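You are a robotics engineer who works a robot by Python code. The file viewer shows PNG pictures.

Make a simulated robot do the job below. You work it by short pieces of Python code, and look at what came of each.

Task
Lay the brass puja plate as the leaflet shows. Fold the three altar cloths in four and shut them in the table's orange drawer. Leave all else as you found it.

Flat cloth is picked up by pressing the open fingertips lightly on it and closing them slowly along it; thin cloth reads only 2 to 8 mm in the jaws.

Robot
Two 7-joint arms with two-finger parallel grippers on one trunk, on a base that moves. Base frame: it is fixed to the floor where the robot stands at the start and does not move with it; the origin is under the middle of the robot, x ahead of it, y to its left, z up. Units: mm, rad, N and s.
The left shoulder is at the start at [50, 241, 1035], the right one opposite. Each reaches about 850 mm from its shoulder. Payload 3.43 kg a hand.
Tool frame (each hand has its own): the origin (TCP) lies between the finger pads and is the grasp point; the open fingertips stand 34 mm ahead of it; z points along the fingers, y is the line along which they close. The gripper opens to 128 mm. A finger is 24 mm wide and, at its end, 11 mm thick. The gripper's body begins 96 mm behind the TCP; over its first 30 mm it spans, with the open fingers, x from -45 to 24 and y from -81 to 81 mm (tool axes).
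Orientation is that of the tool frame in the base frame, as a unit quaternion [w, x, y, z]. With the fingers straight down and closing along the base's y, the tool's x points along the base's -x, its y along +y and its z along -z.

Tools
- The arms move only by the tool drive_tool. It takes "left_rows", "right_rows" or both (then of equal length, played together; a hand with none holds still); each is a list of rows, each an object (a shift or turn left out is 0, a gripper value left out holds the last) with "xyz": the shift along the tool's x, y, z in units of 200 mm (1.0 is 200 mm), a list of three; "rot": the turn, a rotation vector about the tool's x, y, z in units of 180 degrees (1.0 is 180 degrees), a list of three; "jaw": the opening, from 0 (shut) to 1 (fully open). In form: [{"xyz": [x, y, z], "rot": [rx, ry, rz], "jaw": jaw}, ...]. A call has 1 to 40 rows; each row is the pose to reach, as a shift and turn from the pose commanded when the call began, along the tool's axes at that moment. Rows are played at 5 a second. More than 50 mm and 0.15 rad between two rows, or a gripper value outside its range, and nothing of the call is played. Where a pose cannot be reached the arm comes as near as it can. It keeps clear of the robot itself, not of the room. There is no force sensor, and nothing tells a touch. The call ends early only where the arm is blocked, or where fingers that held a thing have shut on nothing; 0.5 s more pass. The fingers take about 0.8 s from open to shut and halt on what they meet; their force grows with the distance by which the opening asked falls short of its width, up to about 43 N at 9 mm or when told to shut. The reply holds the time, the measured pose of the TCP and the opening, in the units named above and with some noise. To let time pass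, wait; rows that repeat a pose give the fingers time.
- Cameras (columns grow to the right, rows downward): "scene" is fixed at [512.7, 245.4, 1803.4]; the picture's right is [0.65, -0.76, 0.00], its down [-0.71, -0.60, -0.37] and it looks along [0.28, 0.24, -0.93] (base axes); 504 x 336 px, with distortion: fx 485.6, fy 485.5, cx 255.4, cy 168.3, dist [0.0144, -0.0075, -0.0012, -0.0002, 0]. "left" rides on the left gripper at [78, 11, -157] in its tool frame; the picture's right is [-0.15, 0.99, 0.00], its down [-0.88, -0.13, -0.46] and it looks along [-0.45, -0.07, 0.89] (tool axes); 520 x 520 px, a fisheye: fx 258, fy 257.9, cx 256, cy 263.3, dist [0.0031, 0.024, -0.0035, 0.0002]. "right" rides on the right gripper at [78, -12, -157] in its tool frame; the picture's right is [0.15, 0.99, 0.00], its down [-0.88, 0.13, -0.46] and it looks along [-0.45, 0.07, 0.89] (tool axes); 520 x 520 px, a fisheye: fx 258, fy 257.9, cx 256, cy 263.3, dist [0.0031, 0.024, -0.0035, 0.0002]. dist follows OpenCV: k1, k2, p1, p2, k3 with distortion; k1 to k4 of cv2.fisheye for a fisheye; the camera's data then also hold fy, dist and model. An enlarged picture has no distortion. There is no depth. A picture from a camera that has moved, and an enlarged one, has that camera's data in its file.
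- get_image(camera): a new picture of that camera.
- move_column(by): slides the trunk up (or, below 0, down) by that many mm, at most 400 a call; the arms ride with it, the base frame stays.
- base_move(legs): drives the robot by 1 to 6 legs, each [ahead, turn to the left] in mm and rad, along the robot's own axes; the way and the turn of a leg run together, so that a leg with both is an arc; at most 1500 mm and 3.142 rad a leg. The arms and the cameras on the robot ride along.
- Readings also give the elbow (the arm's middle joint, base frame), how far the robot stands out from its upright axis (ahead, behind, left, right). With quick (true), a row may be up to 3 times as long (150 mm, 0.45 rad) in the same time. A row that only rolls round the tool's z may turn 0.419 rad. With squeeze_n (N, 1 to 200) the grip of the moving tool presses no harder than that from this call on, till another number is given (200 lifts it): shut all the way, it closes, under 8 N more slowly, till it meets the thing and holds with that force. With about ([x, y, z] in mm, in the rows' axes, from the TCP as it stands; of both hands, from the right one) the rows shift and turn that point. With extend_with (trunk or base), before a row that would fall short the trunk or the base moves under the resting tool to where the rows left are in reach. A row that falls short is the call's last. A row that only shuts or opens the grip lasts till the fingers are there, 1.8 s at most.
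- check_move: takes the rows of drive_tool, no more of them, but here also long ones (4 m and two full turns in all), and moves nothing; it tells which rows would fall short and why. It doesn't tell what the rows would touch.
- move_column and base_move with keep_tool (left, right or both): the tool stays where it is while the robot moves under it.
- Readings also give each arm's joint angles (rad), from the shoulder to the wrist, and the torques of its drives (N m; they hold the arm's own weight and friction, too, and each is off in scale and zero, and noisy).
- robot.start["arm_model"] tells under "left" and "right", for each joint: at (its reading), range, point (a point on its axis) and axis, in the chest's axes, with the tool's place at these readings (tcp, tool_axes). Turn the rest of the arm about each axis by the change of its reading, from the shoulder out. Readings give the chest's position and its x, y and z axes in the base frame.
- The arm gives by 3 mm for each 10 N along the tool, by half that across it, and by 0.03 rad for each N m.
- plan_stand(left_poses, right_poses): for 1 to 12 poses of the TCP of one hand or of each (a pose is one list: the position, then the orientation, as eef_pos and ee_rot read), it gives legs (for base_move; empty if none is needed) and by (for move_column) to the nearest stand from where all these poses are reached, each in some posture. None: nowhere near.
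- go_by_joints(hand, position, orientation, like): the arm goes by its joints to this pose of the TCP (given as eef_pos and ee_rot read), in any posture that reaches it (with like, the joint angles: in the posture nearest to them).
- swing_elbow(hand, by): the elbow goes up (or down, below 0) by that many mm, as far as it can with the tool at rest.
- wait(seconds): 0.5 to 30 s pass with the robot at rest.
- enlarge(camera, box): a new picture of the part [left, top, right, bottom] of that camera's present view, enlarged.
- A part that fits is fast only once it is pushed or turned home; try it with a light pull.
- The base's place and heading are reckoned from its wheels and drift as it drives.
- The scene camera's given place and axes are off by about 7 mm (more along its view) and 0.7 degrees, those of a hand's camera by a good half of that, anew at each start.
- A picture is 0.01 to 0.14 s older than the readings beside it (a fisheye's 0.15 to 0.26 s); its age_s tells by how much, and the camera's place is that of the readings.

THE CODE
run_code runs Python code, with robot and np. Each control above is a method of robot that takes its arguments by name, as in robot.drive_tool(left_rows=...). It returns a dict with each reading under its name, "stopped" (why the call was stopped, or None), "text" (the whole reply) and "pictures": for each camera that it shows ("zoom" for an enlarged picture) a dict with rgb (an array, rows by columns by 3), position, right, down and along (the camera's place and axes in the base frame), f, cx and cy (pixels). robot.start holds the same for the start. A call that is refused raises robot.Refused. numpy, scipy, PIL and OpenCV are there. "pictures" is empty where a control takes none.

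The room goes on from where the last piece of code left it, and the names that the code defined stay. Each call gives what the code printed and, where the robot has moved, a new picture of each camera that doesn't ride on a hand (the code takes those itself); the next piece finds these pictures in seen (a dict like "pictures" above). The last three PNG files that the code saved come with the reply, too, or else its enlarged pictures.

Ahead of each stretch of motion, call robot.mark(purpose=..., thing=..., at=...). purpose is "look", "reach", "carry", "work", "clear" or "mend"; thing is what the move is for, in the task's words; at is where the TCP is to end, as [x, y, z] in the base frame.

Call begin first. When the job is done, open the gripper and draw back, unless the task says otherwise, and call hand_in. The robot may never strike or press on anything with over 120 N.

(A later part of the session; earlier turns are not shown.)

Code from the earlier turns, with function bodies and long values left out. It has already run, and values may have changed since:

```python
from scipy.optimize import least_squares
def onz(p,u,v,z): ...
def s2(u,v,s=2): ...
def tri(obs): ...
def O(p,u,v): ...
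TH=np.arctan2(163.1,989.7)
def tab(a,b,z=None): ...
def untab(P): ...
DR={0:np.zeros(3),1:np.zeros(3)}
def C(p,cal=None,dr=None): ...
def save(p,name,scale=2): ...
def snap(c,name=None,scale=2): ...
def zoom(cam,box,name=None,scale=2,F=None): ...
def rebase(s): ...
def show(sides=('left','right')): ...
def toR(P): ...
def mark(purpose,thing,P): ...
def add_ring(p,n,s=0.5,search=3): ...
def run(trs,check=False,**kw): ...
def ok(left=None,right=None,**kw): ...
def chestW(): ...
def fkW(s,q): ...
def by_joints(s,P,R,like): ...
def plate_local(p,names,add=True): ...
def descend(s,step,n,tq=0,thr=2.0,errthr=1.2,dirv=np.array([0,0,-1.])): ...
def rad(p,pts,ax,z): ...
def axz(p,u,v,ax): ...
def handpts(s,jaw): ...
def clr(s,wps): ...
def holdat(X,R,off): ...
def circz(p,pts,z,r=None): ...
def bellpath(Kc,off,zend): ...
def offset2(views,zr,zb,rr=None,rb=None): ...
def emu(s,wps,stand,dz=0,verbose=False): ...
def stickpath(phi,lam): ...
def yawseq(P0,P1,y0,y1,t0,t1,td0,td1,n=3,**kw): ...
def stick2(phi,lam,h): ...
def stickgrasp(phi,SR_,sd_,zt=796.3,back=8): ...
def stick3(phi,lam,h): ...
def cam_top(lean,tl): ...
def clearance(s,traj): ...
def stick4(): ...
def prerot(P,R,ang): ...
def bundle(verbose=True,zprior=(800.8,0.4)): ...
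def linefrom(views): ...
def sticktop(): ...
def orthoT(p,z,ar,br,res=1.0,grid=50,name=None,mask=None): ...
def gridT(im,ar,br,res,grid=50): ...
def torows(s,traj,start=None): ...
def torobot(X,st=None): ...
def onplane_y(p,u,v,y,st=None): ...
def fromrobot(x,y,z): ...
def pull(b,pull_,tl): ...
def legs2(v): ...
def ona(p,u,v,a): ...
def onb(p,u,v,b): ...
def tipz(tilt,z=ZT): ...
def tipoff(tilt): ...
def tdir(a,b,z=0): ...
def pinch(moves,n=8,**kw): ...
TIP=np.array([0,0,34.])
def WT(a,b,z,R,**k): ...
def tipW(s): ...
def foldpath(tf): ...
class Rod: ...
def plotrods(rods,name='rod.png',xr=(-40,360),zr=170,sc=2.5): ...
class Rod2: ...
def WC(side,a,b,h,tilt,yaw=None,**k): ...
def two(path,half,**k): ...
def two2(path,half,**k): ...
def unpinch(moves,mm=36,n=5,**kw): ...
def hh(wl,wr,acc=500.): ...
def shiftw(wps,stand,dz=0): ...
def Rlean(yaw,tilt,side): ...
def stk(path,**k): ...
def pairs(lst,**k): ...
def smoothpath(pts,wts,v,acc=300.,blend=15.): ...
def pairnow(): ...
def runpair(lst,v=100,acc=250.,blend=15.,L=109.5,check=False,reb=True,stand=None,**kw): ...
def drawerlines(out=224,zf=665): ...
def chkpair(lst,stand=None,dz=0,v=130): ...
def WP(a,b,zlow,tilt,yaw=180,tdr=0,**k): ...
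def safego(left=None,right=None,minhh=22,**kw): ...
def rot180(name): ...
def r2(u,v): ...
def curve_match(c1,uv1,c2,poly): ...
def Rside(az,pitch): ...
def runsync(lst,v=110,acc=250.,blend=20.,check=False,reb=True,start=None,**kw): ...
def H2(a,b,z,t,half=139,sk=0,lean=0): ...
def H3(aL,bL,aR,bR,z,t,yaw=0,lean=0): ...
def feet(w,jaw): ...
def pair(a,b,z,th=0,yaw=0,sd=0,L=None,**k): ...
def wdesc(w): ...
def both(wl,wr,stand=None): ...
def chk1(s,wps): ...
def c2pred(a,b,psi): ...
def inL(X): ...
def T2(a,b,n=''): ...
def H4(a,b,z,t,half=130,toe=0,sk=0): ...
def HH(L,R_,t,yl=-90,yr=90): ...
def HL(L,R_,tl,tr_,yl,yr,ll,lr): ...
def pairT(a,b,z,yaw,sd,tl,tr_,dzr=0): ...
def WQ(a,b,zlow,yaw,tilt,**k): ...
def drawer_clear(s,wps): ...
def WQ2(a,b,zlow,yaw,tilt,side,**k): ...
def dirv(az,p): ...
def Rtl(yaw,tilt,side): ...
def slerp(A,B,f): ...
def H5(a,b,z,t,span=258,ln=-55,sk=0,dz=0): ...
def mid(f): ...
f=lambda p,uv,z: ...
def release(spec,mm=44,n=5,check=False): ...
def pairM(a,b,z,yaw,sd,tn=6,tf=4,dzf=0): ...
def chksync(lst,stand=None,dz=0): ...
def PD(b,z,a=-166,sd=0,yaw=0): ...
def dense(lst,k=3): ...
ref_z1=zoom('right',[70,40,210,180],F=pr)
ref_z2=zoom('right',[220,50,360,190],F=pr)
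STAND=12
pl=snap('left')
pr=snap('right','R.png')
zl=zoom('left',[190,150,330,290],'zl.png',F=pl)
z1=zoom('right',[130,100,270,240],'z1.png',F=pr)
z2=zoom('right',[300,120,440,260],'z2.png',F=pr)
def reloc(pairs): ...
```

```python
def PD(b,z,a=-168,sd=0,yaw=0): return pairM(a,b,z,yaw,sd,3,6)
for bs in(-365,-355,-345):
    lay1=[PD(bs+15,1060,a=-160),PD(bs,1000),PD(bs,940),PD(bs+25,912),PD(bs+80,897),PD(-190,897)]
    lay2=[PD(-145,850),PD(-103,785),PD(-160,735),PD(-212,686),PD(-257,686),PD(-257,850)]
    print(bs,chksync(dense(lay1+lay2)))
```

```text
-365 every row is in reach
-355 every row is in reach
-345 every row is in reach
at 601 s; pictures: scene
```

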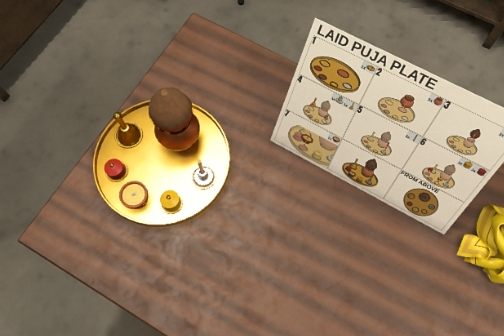

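```python
bs=-362
lay1=[PD(bs+20,1070,a=-162),PD(bs,1000),PD(bs,942),PD(bs+25,913),PD(bs+80,897),PD(-200,895)]
print({s:drawer_clear(s,[WT(*x[k],x[k+1]) for x in lay1+lay2]) for s,k in(('left',0),('right',2))})
mark('carry','red altar cloth',WT(*lay1[-1][2],lay1[-1][3])['P'])
runsync(lay1,v=100,blend=20)
pl=snap('left'); pr=snap('right'); zl=zoom('left',[190,150,350,310],'zl.png',F=pl); zr=zoom('right',[160,130,340,310],'zr.png',F=pr); save(pl,'L.png',2)
```

```text
{'left': {'top': (24.7, 17), 'front': (110.2, 17), 'lwall': (164.0, 14), 'rwall': (101.8, 17)}, 'right': {'top': (125.7, 17), 'front': (5.2, 17), 'lwall': (165.2, 13), 'rwall': (103.1, 17)}}
span 105..106 hands 36 {'left': {}, 'right': {}}
22 rows; every row is in reach
t 606.1 22 rows
left tab [ -58.9 -199.5  928.5] err [ 0.  -0.5  0.1] rot err 0.0084 open 3.6 q [1.85, 0.22, -2.09, 1.66, -1.2, 1.13, 1.28] elb [-107.   56. 1292.]
right tab [-169.4 -200.2  929.1] err [-0.4  0.1 -0.1] rot err 0.0023 open 4.6 q [1.46, 0.13, -1.65, 2.0, -1.76, 1.54, -1.29] elb [-111. -497. 1180.]
at 606 s; pictures: scene, zl.png, zr.png, L.png
```

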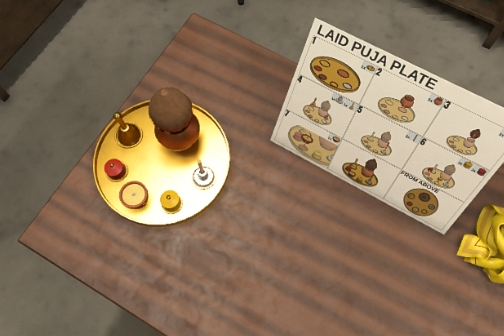

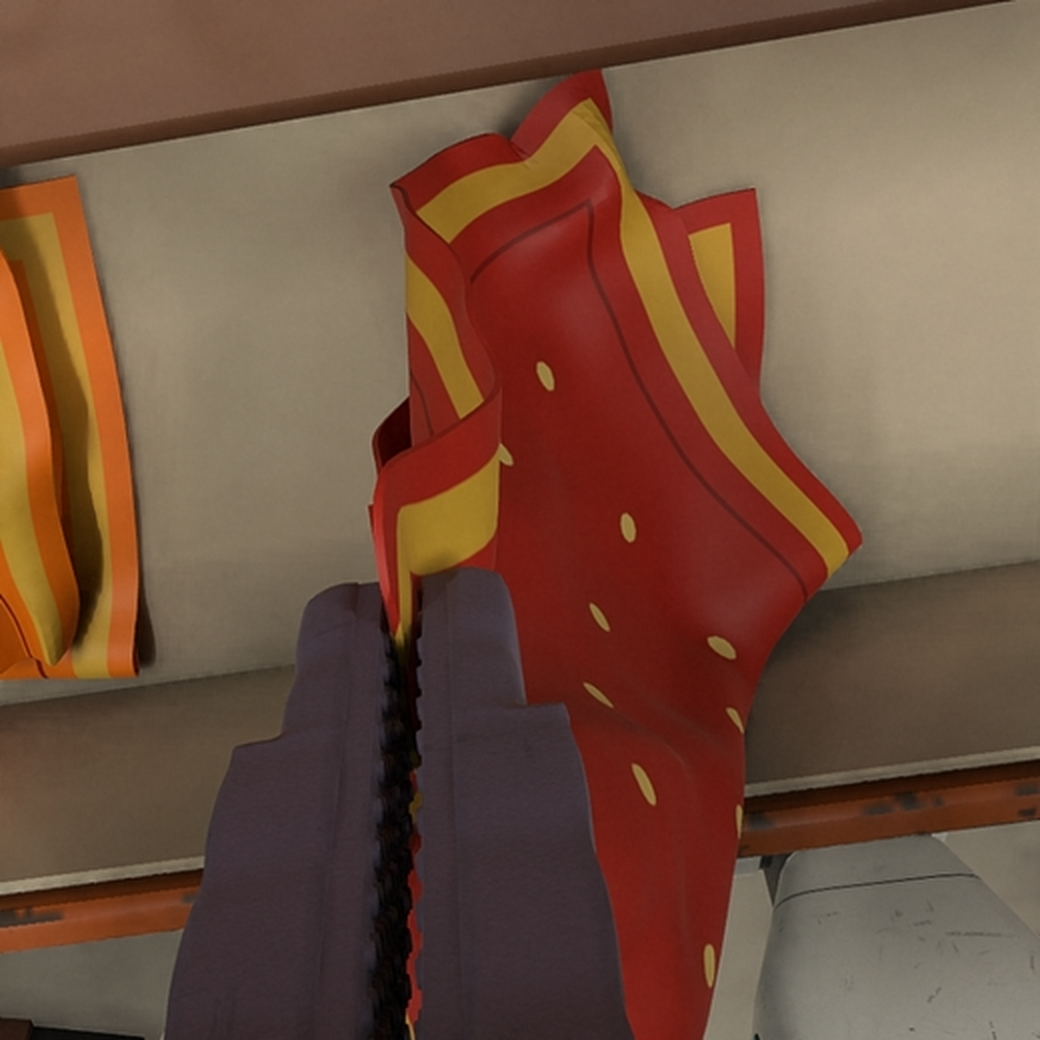

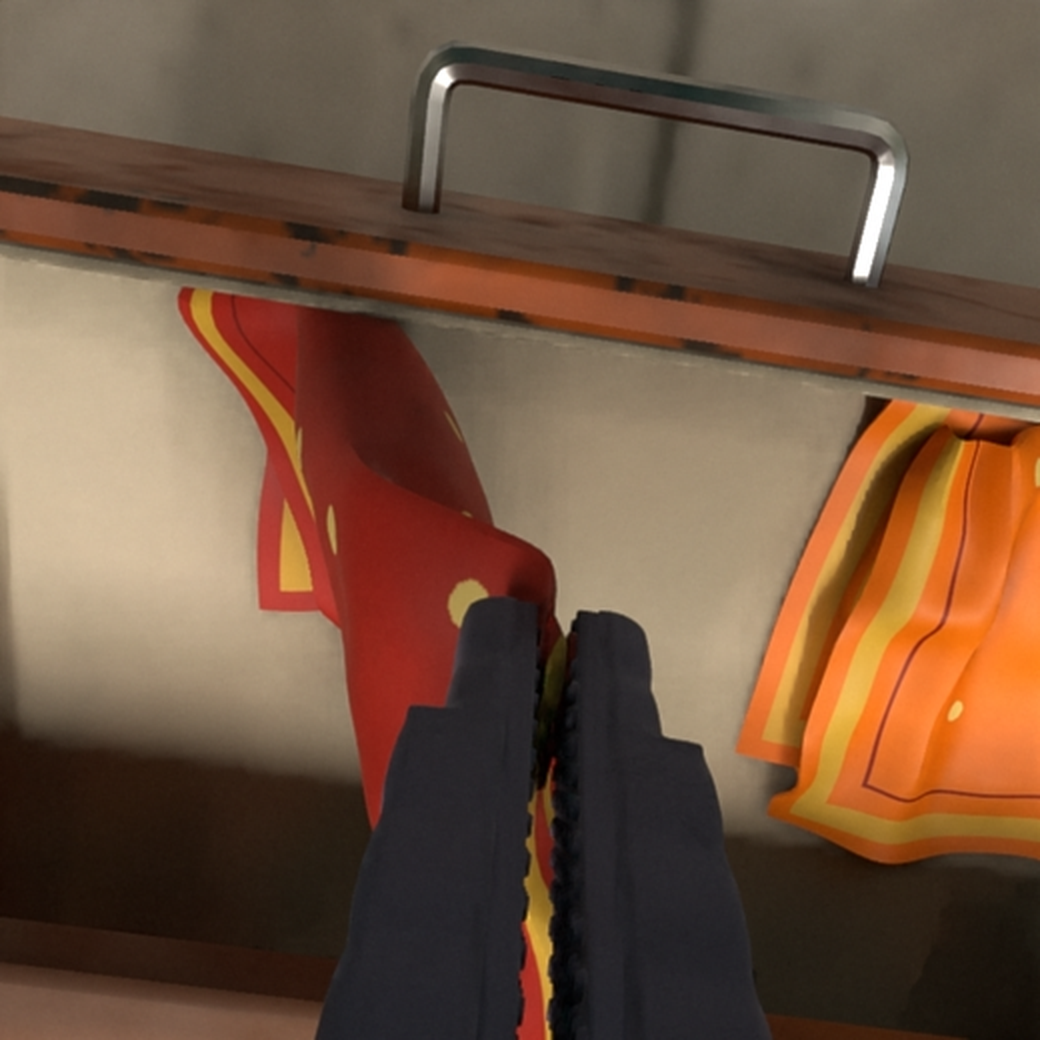

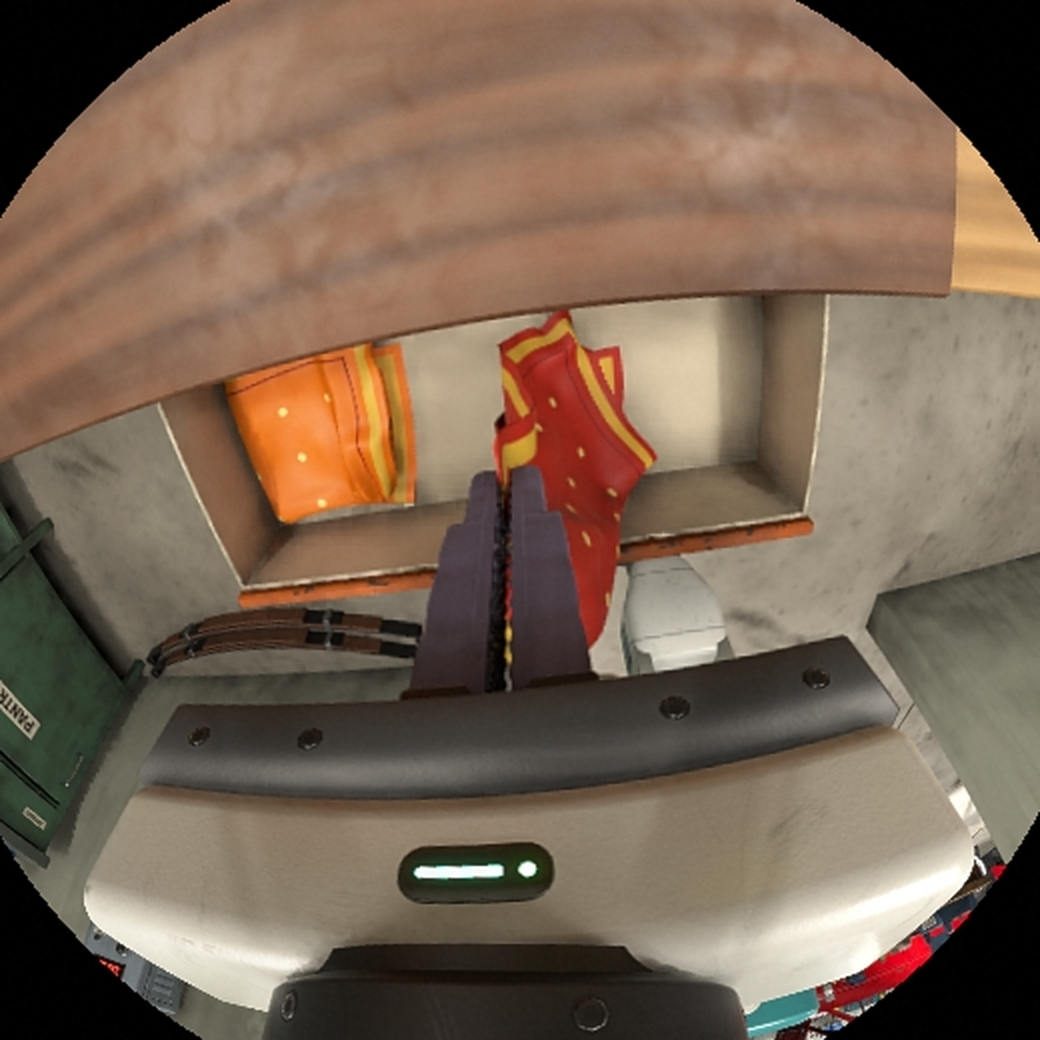

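```python
X,e=tri([O(zl,862,540),O(zr,180,297)]); print('tube end',untab(X).round(1),e)
X,e=tri([O(zl,755,188),O(zr,260,608)]); print('lower corner',untab(X).round(1),e)
print('upper corner',f(zl,(600,70),664),f(zl,(600,70),675),'side',f(zl,(512,140),668),f(zl,(390,187),690))
print('edge',[f(zl,uv,666).tolist() for uv in [(640,200),(690,280),(760,400)]],'dots',[f(zl,uv,668).tolist() for uv in [(545,376),(628,527),(722,647)]])
```

```text
tube end [-161.8 -318.2  677.6] [0.8, 0.8]
lower corner [ -61.  -293.9  666.9] [1.2, 1.2]
upper corner [ -32.4 -253.2  664. ] [ -30.5 -252.1  675. ] side [ -44.7 -229.1  668. ] [ -46.3 -197.3  690. ]
edge [[-65.2, -260.5, 666.0], [-88.2, -272.3, 666.0], [-125.1, -289.9, 666.0]] dots [[-107.7, -230.5, 668.0], [-157.1, -249.6, 668.0], [-202.3, -275.1, 668.0]]
at 606 s; pictures: none, as the robot has not moved
```

```python
lay2=[PD(-145,852),PD(-93,802),PD(-102,780)]
print(chksync(dense(lay2)))
mark('work','red altar cloth',WT(*lay2[-1][2],lay2[-1][3])['P'])
runsync(lay2,v=80,blend=8)
pl=snap('left'); pr=snap('right'); zl=zoom('left',[190,120,400,330],'zl.png',F=pl); zr=zoom('right',[100,130,320,350],'zr.png',F=pr)
```

```text
every row is in reach
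span 105..106 hands 35 {'left': {}, 'right': {}}
13 rows; every row is in reach
t 609.5 13 rows
left tab [ -59.9 -102.2  813.7] err [ 0.9  0.3 -0.1] rot err 0.0077 open 3.6 q [1.64, 0.42, -2.22, 1.69, -1.45, 0.98, 1.2] elb [-112.  119. 1225.]
right tab [-169.9 -101.7  813.8] err [ 0.2 -0.3  0.2] rot err 0.0023 open 4.6 q [1.25, -0.2, -1.84, 1.52, -1.93, 1.37, -1.35] elb [-132. -395. 1119.]
at 609 s; pictures: scene, zl.png, zr.png
```

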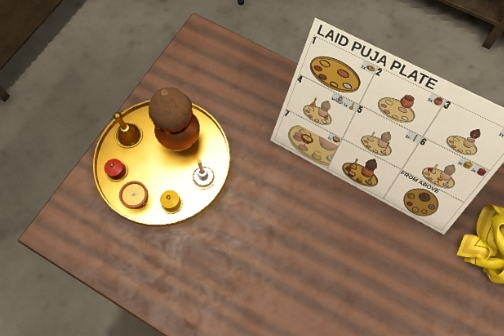

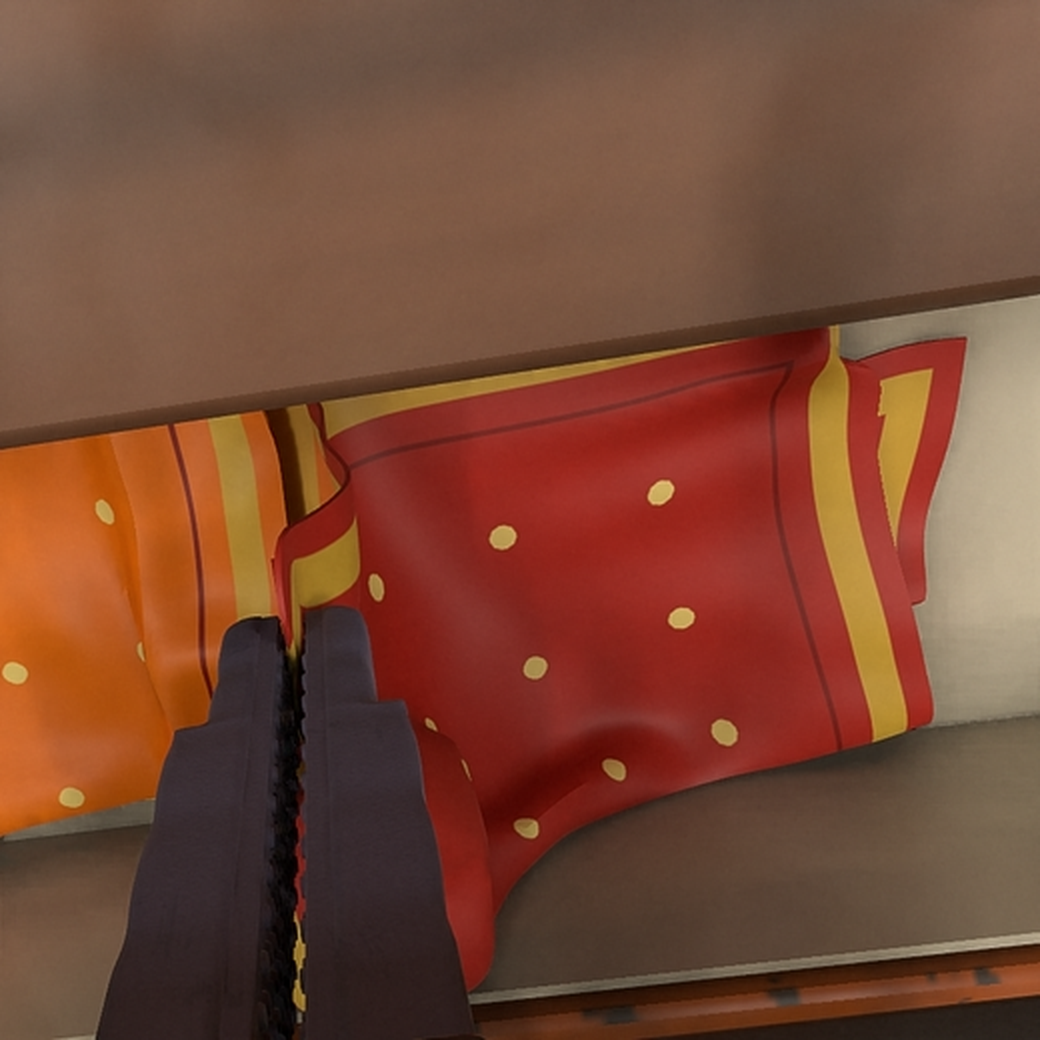

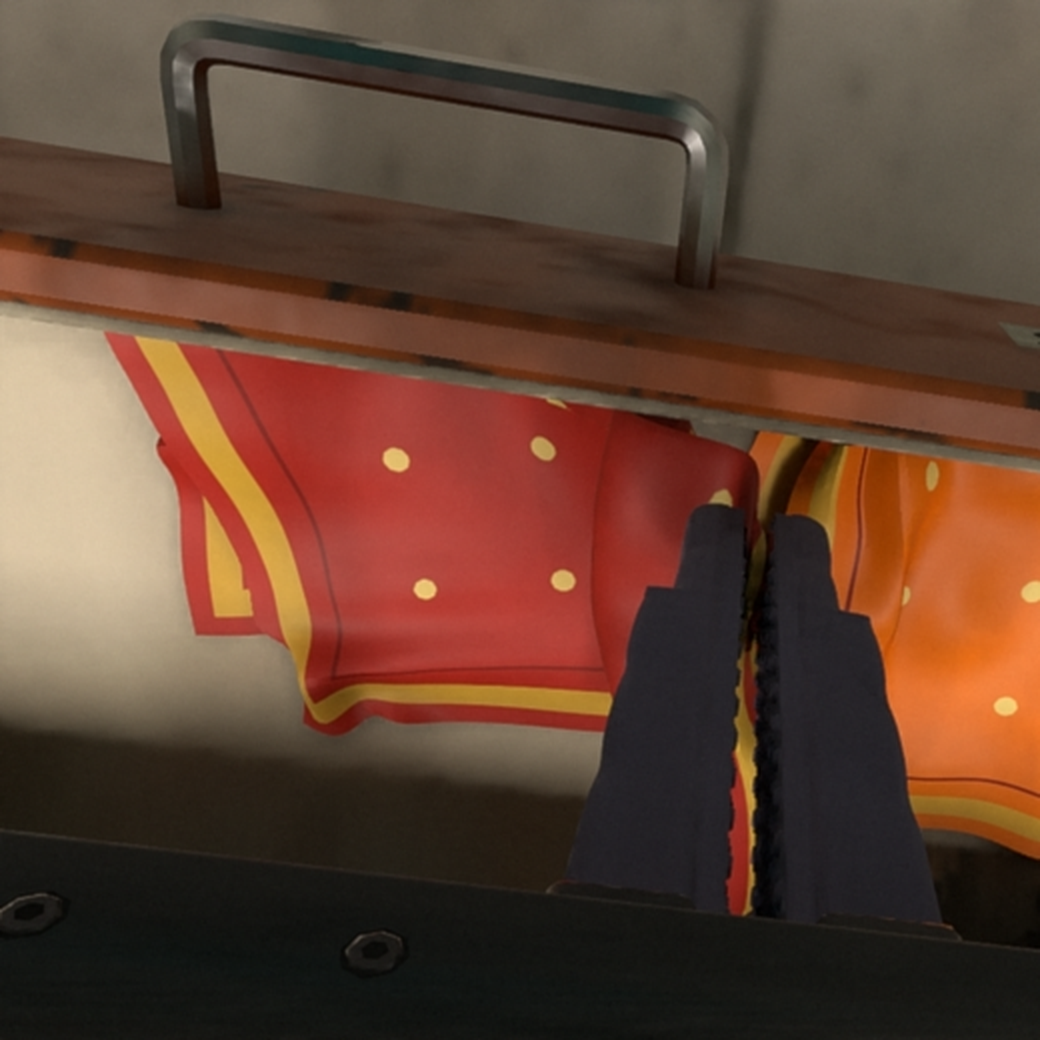

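```python
def T2_(a_,b_): 
    X,e=tri([O(zl,*a_),O(zr,*b_)]); return untab(X).round(1).tolist(),e[0]
print('lower corner',T2_((967,338),(196,635)))
for a_,b_ in [((661,492),(425,589)),((503,537),(563,580)),((681,618),(396,459)),((535,667),(542,448)),((790,366),(336,677)),((925,600),(158,442))]: print(T2_(a_,b_))
print('upper corner',f(zr,(330,735),664),f(zr,(305,718),666),'far edge',f(zr,(600,730),664))
print('tube end',f(zl,(932,715),675),f(zl,(932,715),685),'dots',[f(zl,uv,685).tolist() for uv in [(724,732),(614,769),(526,828)]])
```

```text
lower corner ([-49.9, -289.1, 667.9], 0.6)
([-80.4, -208.3, 669.5], 1.1)
([-88.7, -162.8, 666.3], 1.3)
([-124.5, -216.7, 667.4], 1.1)
([-134.8, -170.8, 667.8], 1.4)
([-46.6, -237.6, 678.5], 0.5)
([-123.9, -285.3, 677.8], 0.4)
upper corner [ -18.  -243.6  664. ] [ -26.1 -251.4  666. ] far edge [ -36.1 -142.8  664. ]
tube end [-175.  -294.5  675. ] [-167.4 -288.2  685. ] dots [[-163.7, -223.3, 685.0], [-172.8, -188.8, 685.0], [-193.1, -159.6, 685.0]]
at 609 s; pictures: none, as the robot has not moved
```

```python
lay3=[PD(-128,772,sd=-2),PD(-168,737,sd=-4),PD(-208,702,sd=-4),PD(-228,687,sd=-3)]
print(chksync(dense(lay3)),{s:drawer_clear(s,[WT(*x[k],x[k+1]) for x in lay3]) for s,k in(('left',0),('right',2))})
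mark('work','red altar cloth',WT(*lay3[-1][2],lay3[-1][3])['P'])
runsync(lay3,v=70,blend=10)
pl=snap('left'); pr=snap('right'); zl=zoom('left',[130,130,370,370],'zl.png',F=pl); zr=zoom('right',[130,130,390,390],'zr.png',F=pr)
```

```text
every row is in reach {'left': {'top': (21.1, 5), 'front': (106.9, 5), 'lwall': (158.7, 0), 'rwall': (110.5, 5)}, 'right': {'top': (124.7, 5), 'front': (5.2, 5), 'lwall': (158.4, 0), 'rwall': (111.3, 5)}}
span 105..106 hands 36 {'left': {'table': 47.1}, 'right': {}}
14 rows; every row is in reach
t 612.6 14 rows
left tab [ -59.2 -230.   720.7] err [ 0.2  0.2 -0.1] rot err 0.0069 open 3.6 q [1.34, -0.04, -2.19, 1.17, -1.46, 1.01, 1.25] elb [-107.  -21. 1136.]
right tab [-170.1 -230.2  720.5] err [0.2 0.4 0.4] rot err 0.0073 open 4.6 q [1.16, 0.19, -2.04, 1.75, -2.18, 1.12, -1.36] elb [-141. -515. 1086.]
at 613 s; pictures: scene, zl.png, zr.png
```

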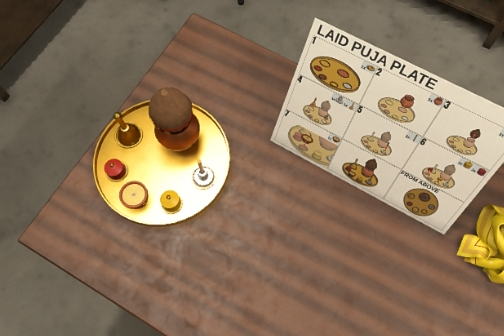

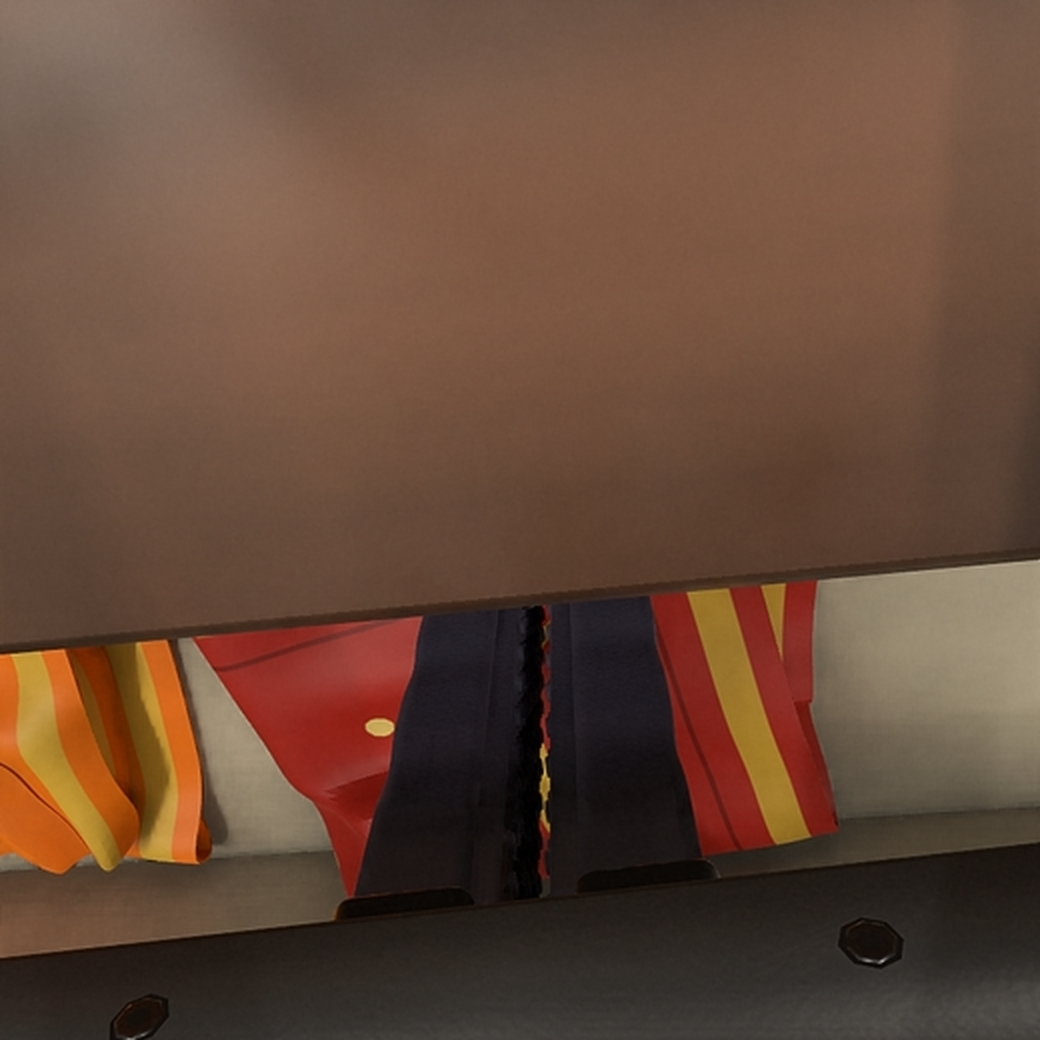

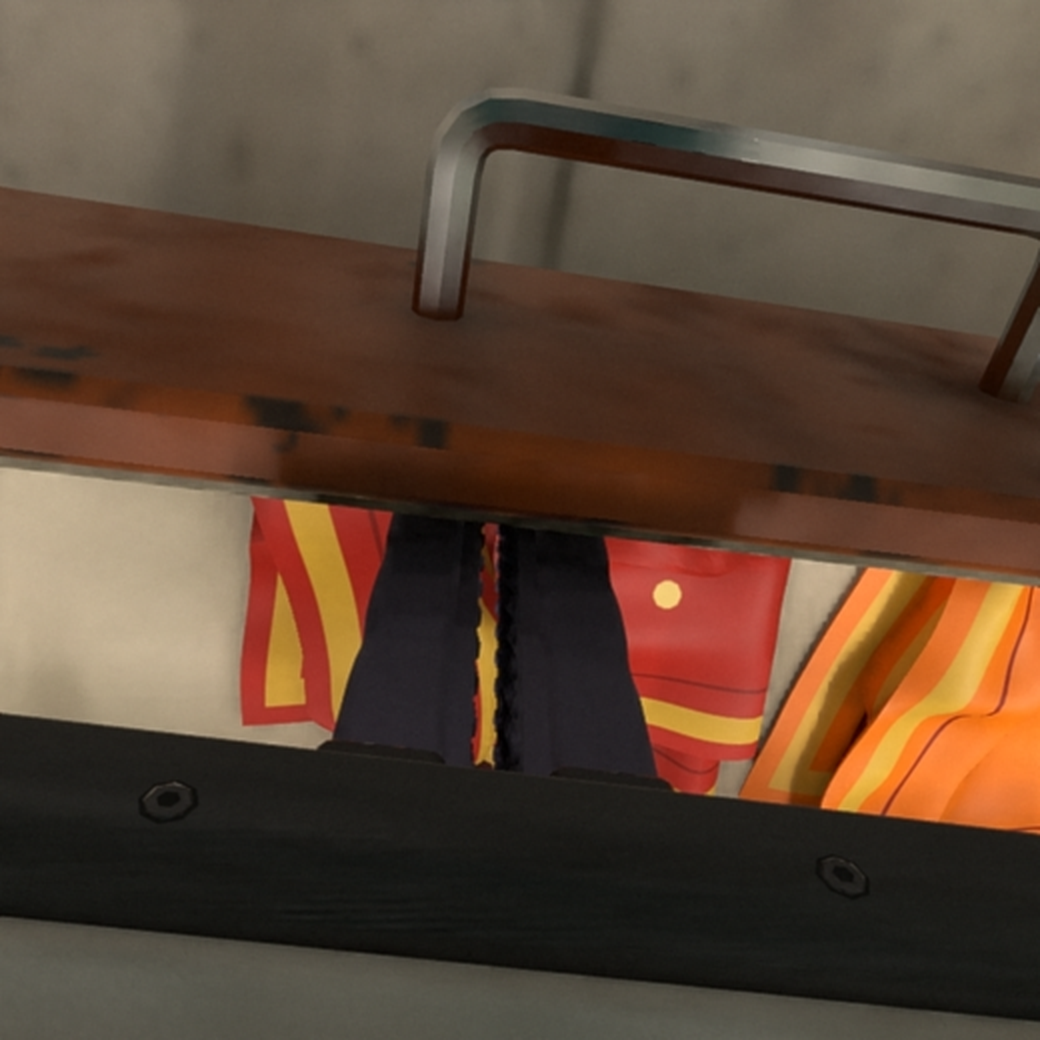

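```python
d=tdir(0,-40,2)
mark('clear','red altar cloth',WT(*PD(-275,900)[2],PD(-275,900)[3])['P'])
unpinch({'left':d,'right':d},mm=64,n=6)
runsync([PD(-272,730,a=-166),PD(-275,800,a=-164),PD(-275,900,a=-164)],v=130)
pl=snap('left'); pr=snap('right'); zl=zoom('left',[130,130,310,310],'zl.png',F=pl); zr=zoom('right',[210,160,390,340],'zr.png',F=pr)
```

```text
t 615.1 7 rows
left tab [ -58.2 -269.3  722.7] err [-0.6 -0.6 -0.1] rot err 0.0047 open 63.6 q [1.3, -0.15, -2.16, 1.03, -1.43, 1.06, 1.22] elb [-117.  -55. 1126.]
right tab [-169.7 -270.   722.4] err [-0.1  0.2  0.5] rot err 0.006 open 63.6 q [1.18, 0.31, -2.07, 1.84, -2.21, 1.09, -1.37] elb [-145. -552. 1095.]
span 106..106 hands 36 {'left': {'table': 53.0}, 'right': {}}
12 rows; every row is in reach
t 618.2 12 rows
left tab [ -55.9 -274.9  933.6] err [0.9 0.1 0. ] rot err 0.0056 open 63.6 q [1.74, 0.03, -1.94, 1.44, -1.24, 1.26, 1.34] elb [ -98.   -4. 1262.]
right tab [-166.3 -274.7  934.7] err [ 0.6 -0.2 -0.7] rot err 0.0057 open 63.6 q [1.57, 0.38, -1.74, 2.18, -1.72, 1.44, -1.34] elb [-125. -571. 1215.]
at 618 s; pictures: scene, zl.png, zr.png
```

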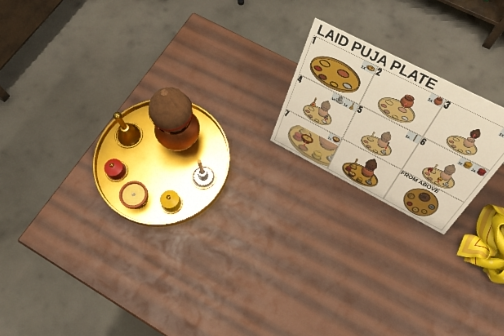

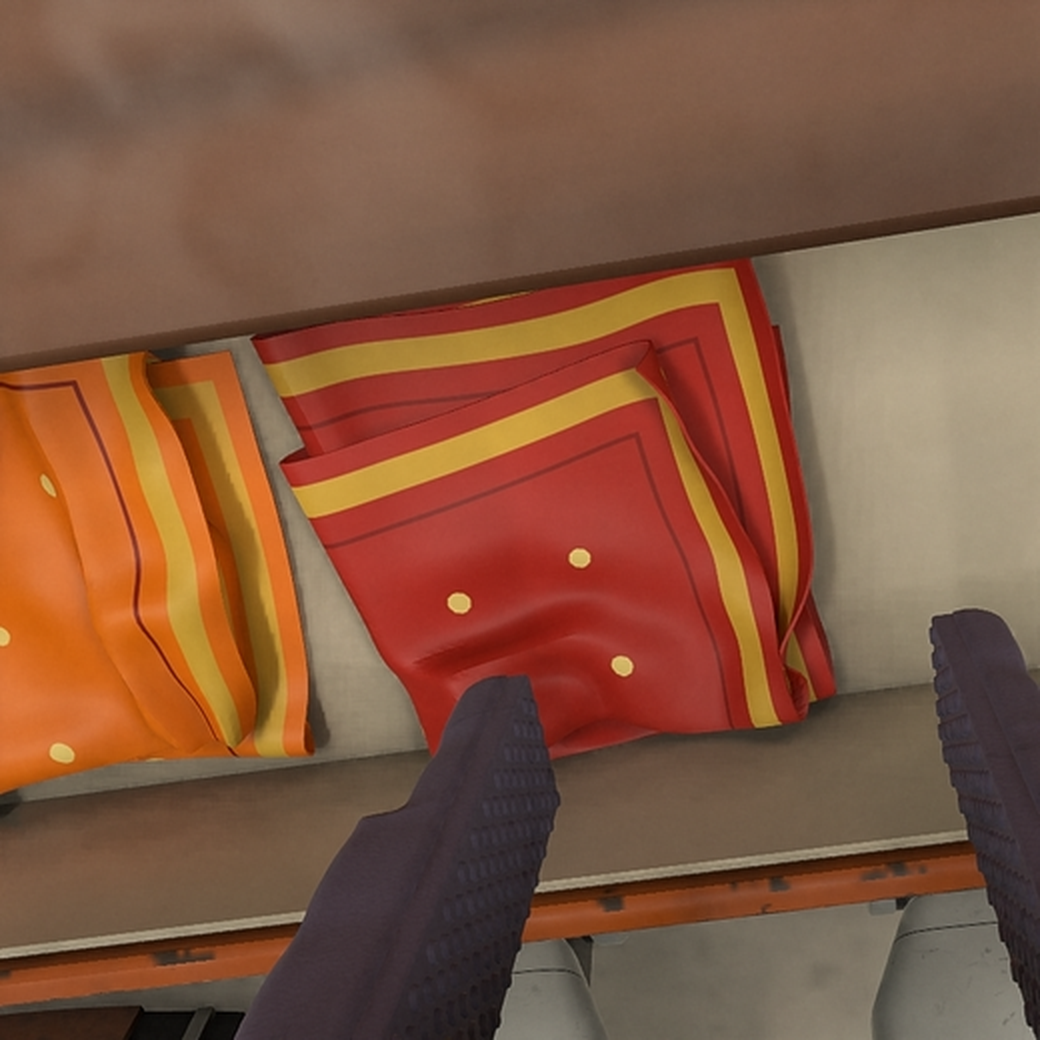

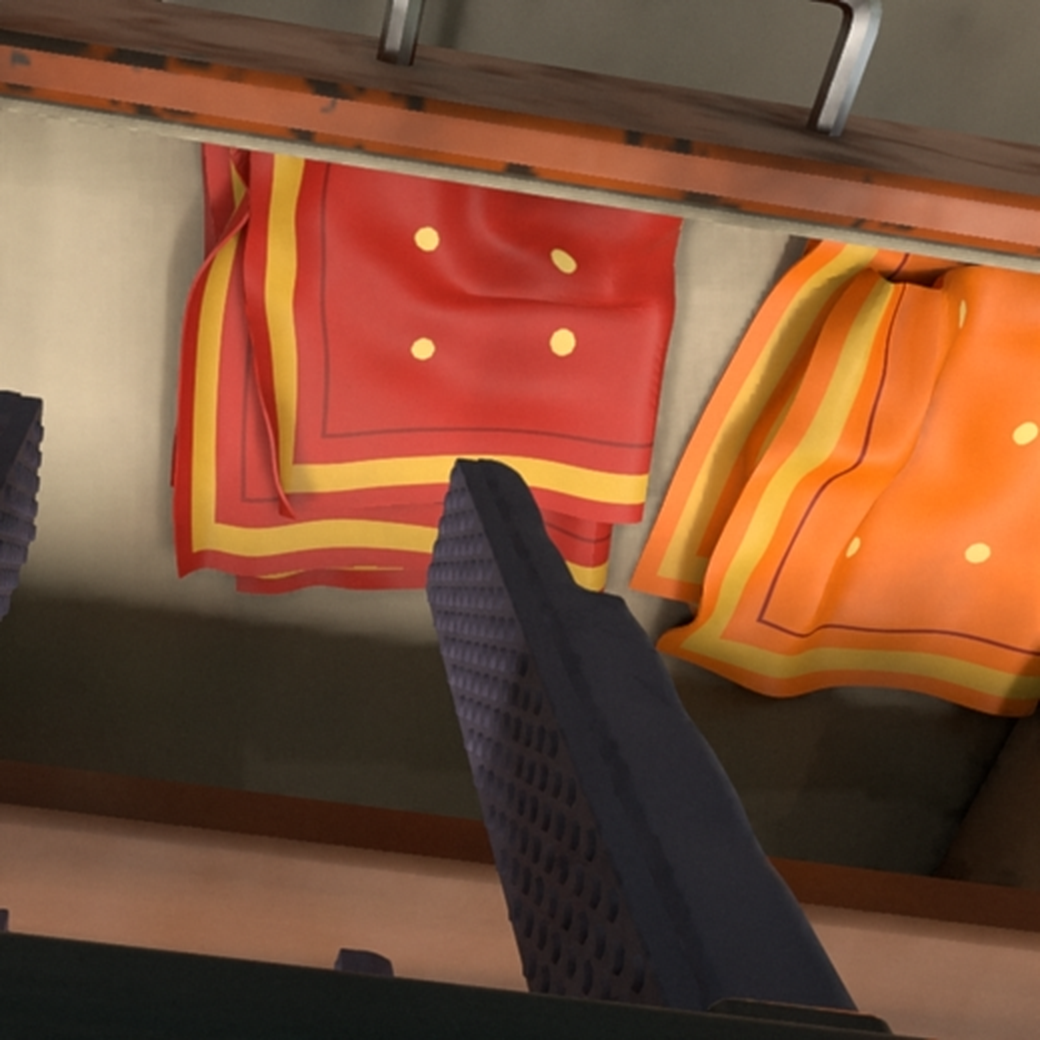

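```python
print('L4 corner',T2_((648,341),(293,517)),'L4 stripe in',T2_((657,398),(291,464)),'L4 line',T2_((637,435),(324,436)))
print('L3 stripe',T2_((735,268),(191,549)),'L3 line',T2_((697,338),(245,499)),'L3 corner',f(zr,(181,577),672),'L2',f(zr,(238,592),664),'L1',T2_((778,326),(172,486)))
for a_,b_ in [((580,558),(423,349)),((459,603),(562,342)),((622,666),(427,239)),((280,462),(641,521))]: print(T2_(a_,b_))
print('near ends',f(zl,(835,695),668),f(zl,(800,722),685),f(zl,(430,750),680))
z_=zoom('left',[210,165,280,235],'zl.png',F=pl); z2_=zoom('right',[230,220,290,280],'zr.png',F=pr)
```

```text
L4 corner ([-44.8, -251.6, 679.0], 0.2) L4 stripe in ([-63.1, -252.9, 675.7], 1.9) L4 line ([-74.3, -243.7, 673.9], 1.4)
L3 stripe ([-27.8, -283.5, 680.4], 2.0) L3 line ([-47.2, -267.7, 674.6], 1.1) L3 corner [ -19.9 -282.3  672. ] L2 [ -12.2 -260.2  664. ] L1 ([-47.9, -293.4, 673.1], 1.5)
([-110.9, -217.1, 678.7], 1.4)
([-120.0, -173.1, 680.1], 1.6)
([-148.4, -224.5, 688.1], 1.5)
([-62.4, -131.0, 683.8], 1.3)
near ends [-188.6 -292.9  668. ] [-188.1 -279.   685. ] [-181.9 -142.8  680. ]
at 618 s; pictures: zl.png, zr.png
```

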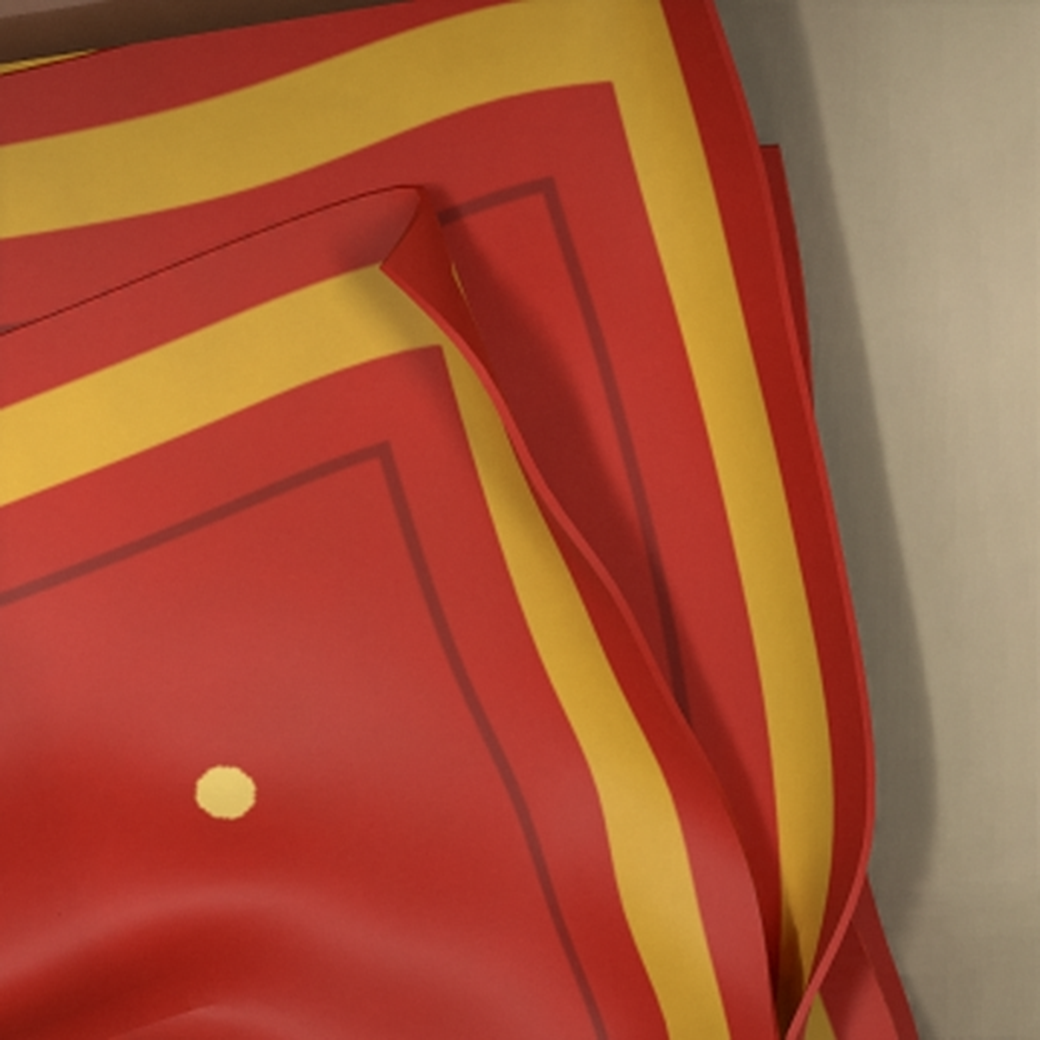

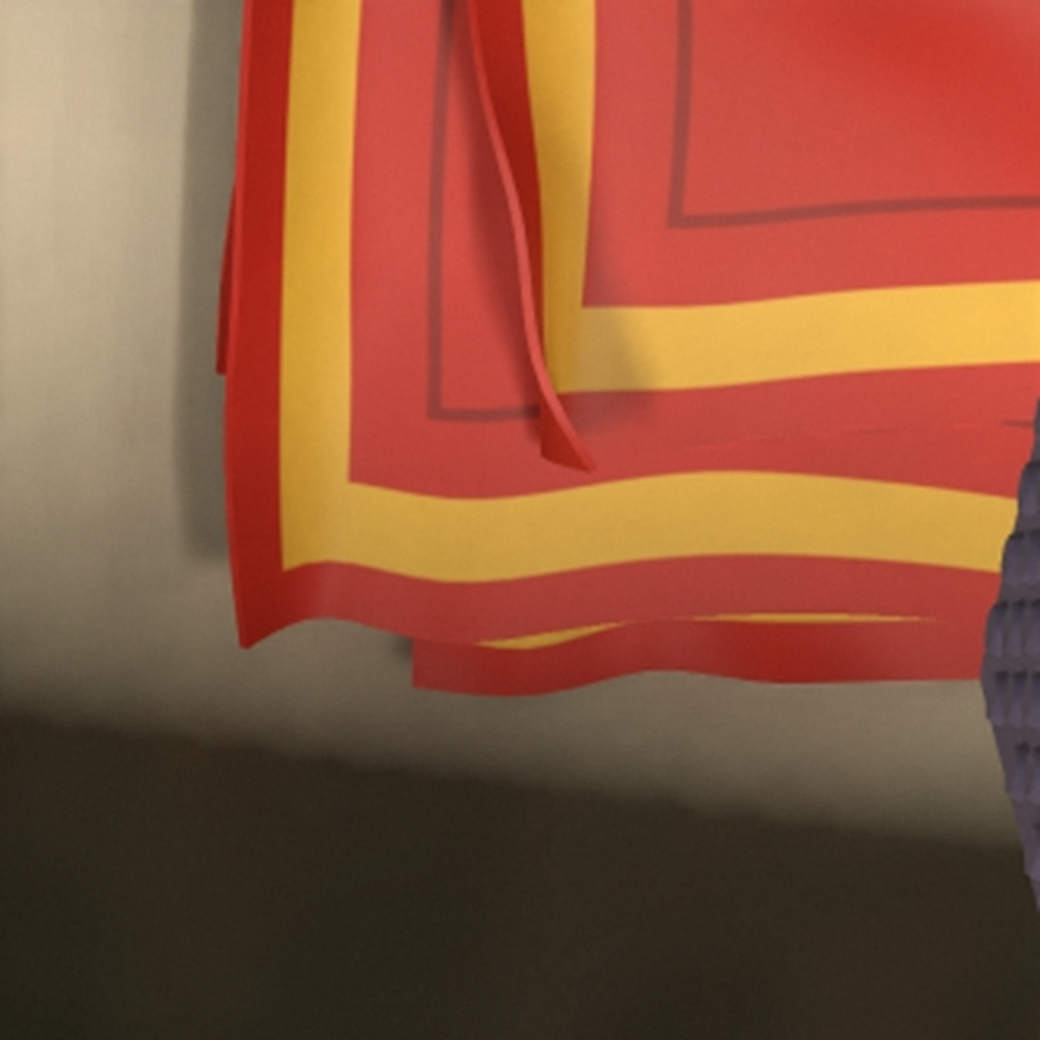

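```python
import linecache
print(pair.__code__.co_filename, Rtl.__code__.co_filename, foldpath.__code__.co_filename, Rside.__code__.co_filename, WQ2.__code__.co_filename)
ks=[k for k in linecache.cache if not k.startswith('/')]; print(len(ks),ks[:5],ks[-3:])
```

```text
code200 code278 code118 code173 code258
337 ['code0', 'code1', 'code2', 'code3', 'code4'] ['code334', 'code335', 'code336']
at 618 s; pictures: none, as the robot has not moved
```

```python
import re
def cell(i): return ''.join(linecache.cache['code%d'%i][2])
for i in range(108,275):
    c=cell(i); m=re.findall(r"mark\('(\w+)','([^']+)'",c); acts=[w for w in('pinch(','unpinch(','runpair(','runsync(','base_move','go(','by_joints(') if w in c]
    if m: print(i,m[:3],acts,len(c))
```

```text
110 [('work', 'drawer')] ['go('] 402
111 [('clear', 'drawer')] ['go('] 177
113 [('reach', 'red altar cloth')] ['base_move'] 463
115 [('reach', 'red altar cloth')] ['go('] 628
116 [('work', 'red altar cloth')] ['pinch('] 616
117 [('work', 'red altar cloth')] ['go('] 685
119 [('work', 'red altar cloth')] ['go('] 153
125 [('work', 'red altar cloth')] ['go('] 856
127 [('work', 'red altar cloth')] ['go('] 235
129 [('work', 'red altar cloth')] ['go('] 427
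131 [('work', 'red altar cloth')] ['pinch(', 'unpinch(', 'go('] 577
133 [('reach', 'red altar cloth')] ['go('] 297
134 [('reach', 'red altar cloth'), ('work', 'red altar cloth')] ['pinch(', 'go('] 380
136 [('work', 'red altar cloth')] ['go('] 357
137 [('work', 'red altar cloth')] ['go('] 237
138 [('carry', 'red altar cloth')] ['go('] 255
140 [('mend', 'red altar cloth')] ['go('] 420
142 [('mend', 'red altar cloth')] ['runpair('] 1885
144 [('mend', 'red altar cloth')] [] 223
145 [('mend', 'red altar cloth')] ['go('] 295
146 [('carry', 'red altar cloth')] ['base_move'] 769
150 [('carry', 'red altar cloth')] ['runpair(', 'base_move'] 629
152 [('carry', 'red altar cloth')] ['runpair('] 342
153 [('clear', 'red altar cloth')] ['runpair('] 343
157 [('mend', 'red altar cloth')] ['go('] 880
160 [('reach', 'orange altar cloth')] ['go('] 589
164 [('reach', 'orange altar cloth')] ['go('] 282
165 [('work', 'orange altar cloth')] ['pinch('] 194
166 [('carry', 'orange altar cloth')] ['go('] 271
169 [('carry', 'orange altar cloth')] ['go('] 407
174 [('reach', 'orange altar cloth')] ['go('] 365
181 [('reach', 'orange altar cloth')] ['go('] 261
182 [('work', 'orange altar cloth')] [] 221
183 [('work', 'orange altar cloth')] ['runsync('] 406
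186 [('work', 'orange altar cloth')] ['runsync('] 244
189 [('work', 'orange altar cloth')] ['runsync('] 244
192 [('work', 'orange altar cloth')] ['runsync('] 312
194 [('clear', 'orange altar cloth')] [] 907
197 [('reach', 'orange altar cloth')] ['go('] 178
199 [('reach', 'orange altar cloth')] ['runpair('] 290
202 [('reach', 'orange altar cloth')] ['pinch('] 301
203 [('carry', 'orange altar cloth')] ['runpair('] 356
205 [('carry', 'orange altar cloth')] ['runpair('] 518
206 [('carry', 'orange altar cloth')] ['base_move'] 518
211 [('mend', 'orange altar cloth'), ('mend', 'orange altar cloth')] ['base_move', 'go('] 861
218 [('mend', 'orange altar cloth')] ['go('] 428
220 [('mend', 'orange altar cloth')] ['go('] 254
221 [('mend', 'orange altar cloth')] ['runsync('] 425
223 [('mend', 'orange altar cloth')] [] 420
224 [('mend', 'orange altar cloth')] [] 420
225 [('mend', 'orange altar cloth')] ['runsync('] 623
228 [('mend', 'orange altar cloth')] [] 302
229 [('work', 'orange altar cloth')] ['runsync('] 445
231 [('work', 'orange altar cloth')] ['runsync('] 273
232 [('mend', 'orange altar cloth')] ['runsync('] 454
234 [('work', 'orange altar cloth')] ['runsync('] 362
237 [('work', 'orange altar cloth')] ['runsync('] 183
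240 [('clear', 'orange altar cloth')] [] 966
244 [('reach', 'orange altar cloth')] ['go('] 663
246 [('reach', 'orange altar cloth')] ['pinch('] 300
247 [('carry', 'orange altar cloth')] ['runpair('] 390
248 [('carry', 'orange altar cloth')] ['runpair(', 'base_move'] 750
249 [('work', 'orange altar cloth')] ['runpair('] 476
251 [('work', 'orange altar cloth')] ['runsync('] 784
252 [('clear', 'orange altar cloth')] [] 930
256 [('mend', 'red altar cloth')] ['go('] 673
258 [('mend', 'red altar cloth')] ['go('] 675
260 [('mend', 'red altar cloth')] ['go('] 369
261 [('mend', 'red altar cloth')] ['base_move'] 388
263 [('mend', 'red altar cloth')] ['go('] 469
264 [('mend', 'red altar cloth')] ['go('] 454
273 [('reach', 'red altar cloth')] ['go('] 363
at 618 s; pictures: none, as the robot has not moved
```

```python
dn=[PD(-235,800,a=-165),PD(-207,720,a=-167),PD(-207,677,a=-167)]
print({s:drawer_clear(s,[WT(*x[k],x[k+1]) for x in dn+[PD(-220,667,a=-167)]]) for s,k in(('left',0),('right',2))})
mark('work','red altar cloth',WT(*PD(-200,668)[2],PD(-200,668)[3])['P'])
runsync(dn,v=150,blend=15)
def pairrows(seq):
    trs={'left':[],'right':[]}
    for x,j in seq:
        for s,k in(('left',0),('right',2)): trs[s].append((holdat(tab(*x[k]),x[k+1],TIP),x[k+1],j/128.))
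    return trs
run(pairrows([(PD(-209,676,a=-167),72),(PD(-213,675,a=-167),82),(PD(-218,673.5,a=-167),90),(PD(-220,670.5,a=-167),90),(PD(-220,668,a=-167),90)]))
```

```text
{'left': {'top': (18.0, 7), 'front': (101.5, 7), 'lwall': (186.4, 6), 'rwall': (118.6, 7)}, 'right': {'top': (122.9, 7), 'front': (4.1, 7), 'lwall': (186.8, 6), 'rwall': (119.1, 7)}}
span 105..106 hands 35 {'left': {'table': 39.2}, 'right': {}}
12 rows; every row is in reach
t 620.9 12 rows
left tab [ -58.  -207.5  710.3] err [0.  0.5 0.3] rot err 0.0058 open 63.6 q [1.33, 0.06, -2.19, 1.23, -1.48, 0.93, 1.21] elb [-106.    9. 1132.]
right tab [-168.2 -206.3  710.9] err [-0.4 -0.8  0.1] rot err 0.0085 open 63.6 q [1.14, 0.07, -2.05, 1.63, -2.14, 1.15, -1.36] elb [-140. -478. 1080.]
t 622.3 5 rows
left tab [ -58.1 -220.7  701.2] err [0.1 0.7 0.4] rot err 0.0058 open 89.8 q [1.3, 0.01, -2.18, 1.16, -1.48, 0.94, 1.19] elb [-110.   -6. 1122.]
right tab [-168.3 -219.3  702.6] err [-0.4 -0.8 -0.6] rot err 0.0094 open 90.2 q [1.14, 0.1, -2.07, 1.64, -2.16, 1.12, -1.36] elb [-142. -488. 1078.]
at 622 s; pictures: scene
```

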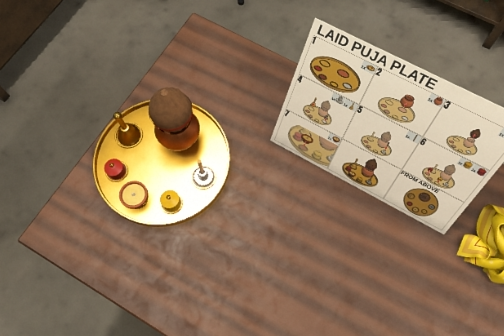

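```python
def PD2(b,z,dzf): return pairM(-167,b,z,0,0,3,6,dzf)
run(pairrows([(PD2(-220,667,-0.8),90),(PD2(-219,666.8,-1),90),(PD2(-214,666.8,-1),90),(PD2(-208,666.8,-1),90),(PD2(-202,666.8,-1),90),(PD2(-199,666.8,-1),90)]))
mark('clear','red altar cloth',WT(*PD(-215,900)[2],PD(-215,900)[3])['P'])
runsync([PD(-199,710,a=-166),PD(-205,800,a=-164),PD(-235,900,a=-160)],v=160)
pl=snap('left'); pr=snap('right'); zl=zoom('left',[130,130,330,330],'zl.png',F=pl); zr=zoom('right',[190,160,390,360],'zr.png',F=pr)
```

```text
t 623.9 6 rows
left tab [ -58.  -199.9  699.6] err [-0.   0.9 -0.2] rot err 0.0054 open 89.8 q [1.31, 0.07, -2.2, 1.22, -1.49, 0.92, 1.19] elb [-109.   12. 1125.]
right tab [-168.4 -199.1  701.4] err [-0.4  0.1 -0.6] rot err 0.0075 open 90.2 q [1.12, 0.04, -2.05, 1.58, -2.14, 1.13, -1.37] elb [-143. -470. 1074.]
span 105..106 hands 36 {'left': {'table': 31.7}, 'right': {}}
12 rows; every row is in reach
t 626.8 12 rows
left tab [ -52.1 -235.1  933.3] err [1.1 0.3 0.3] rot err 0.0077 open 89.8 q [1.76, 0.14, -1.97, 1.54, -1.26, 1.24, 1.32] elb [ -99.   31. 1269.]
right tab [-161.2 -233.2  933.4] err [-0.2 -1.9  0.6] rot err 0.0057 open 90.2 q [1.54, 0.24, -1.71, 2.07, -1.72, 1.47, -1.32] elb [-114. -532. 1205.]
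at 627 s; pictures: scene, zl.png, zr.png
```

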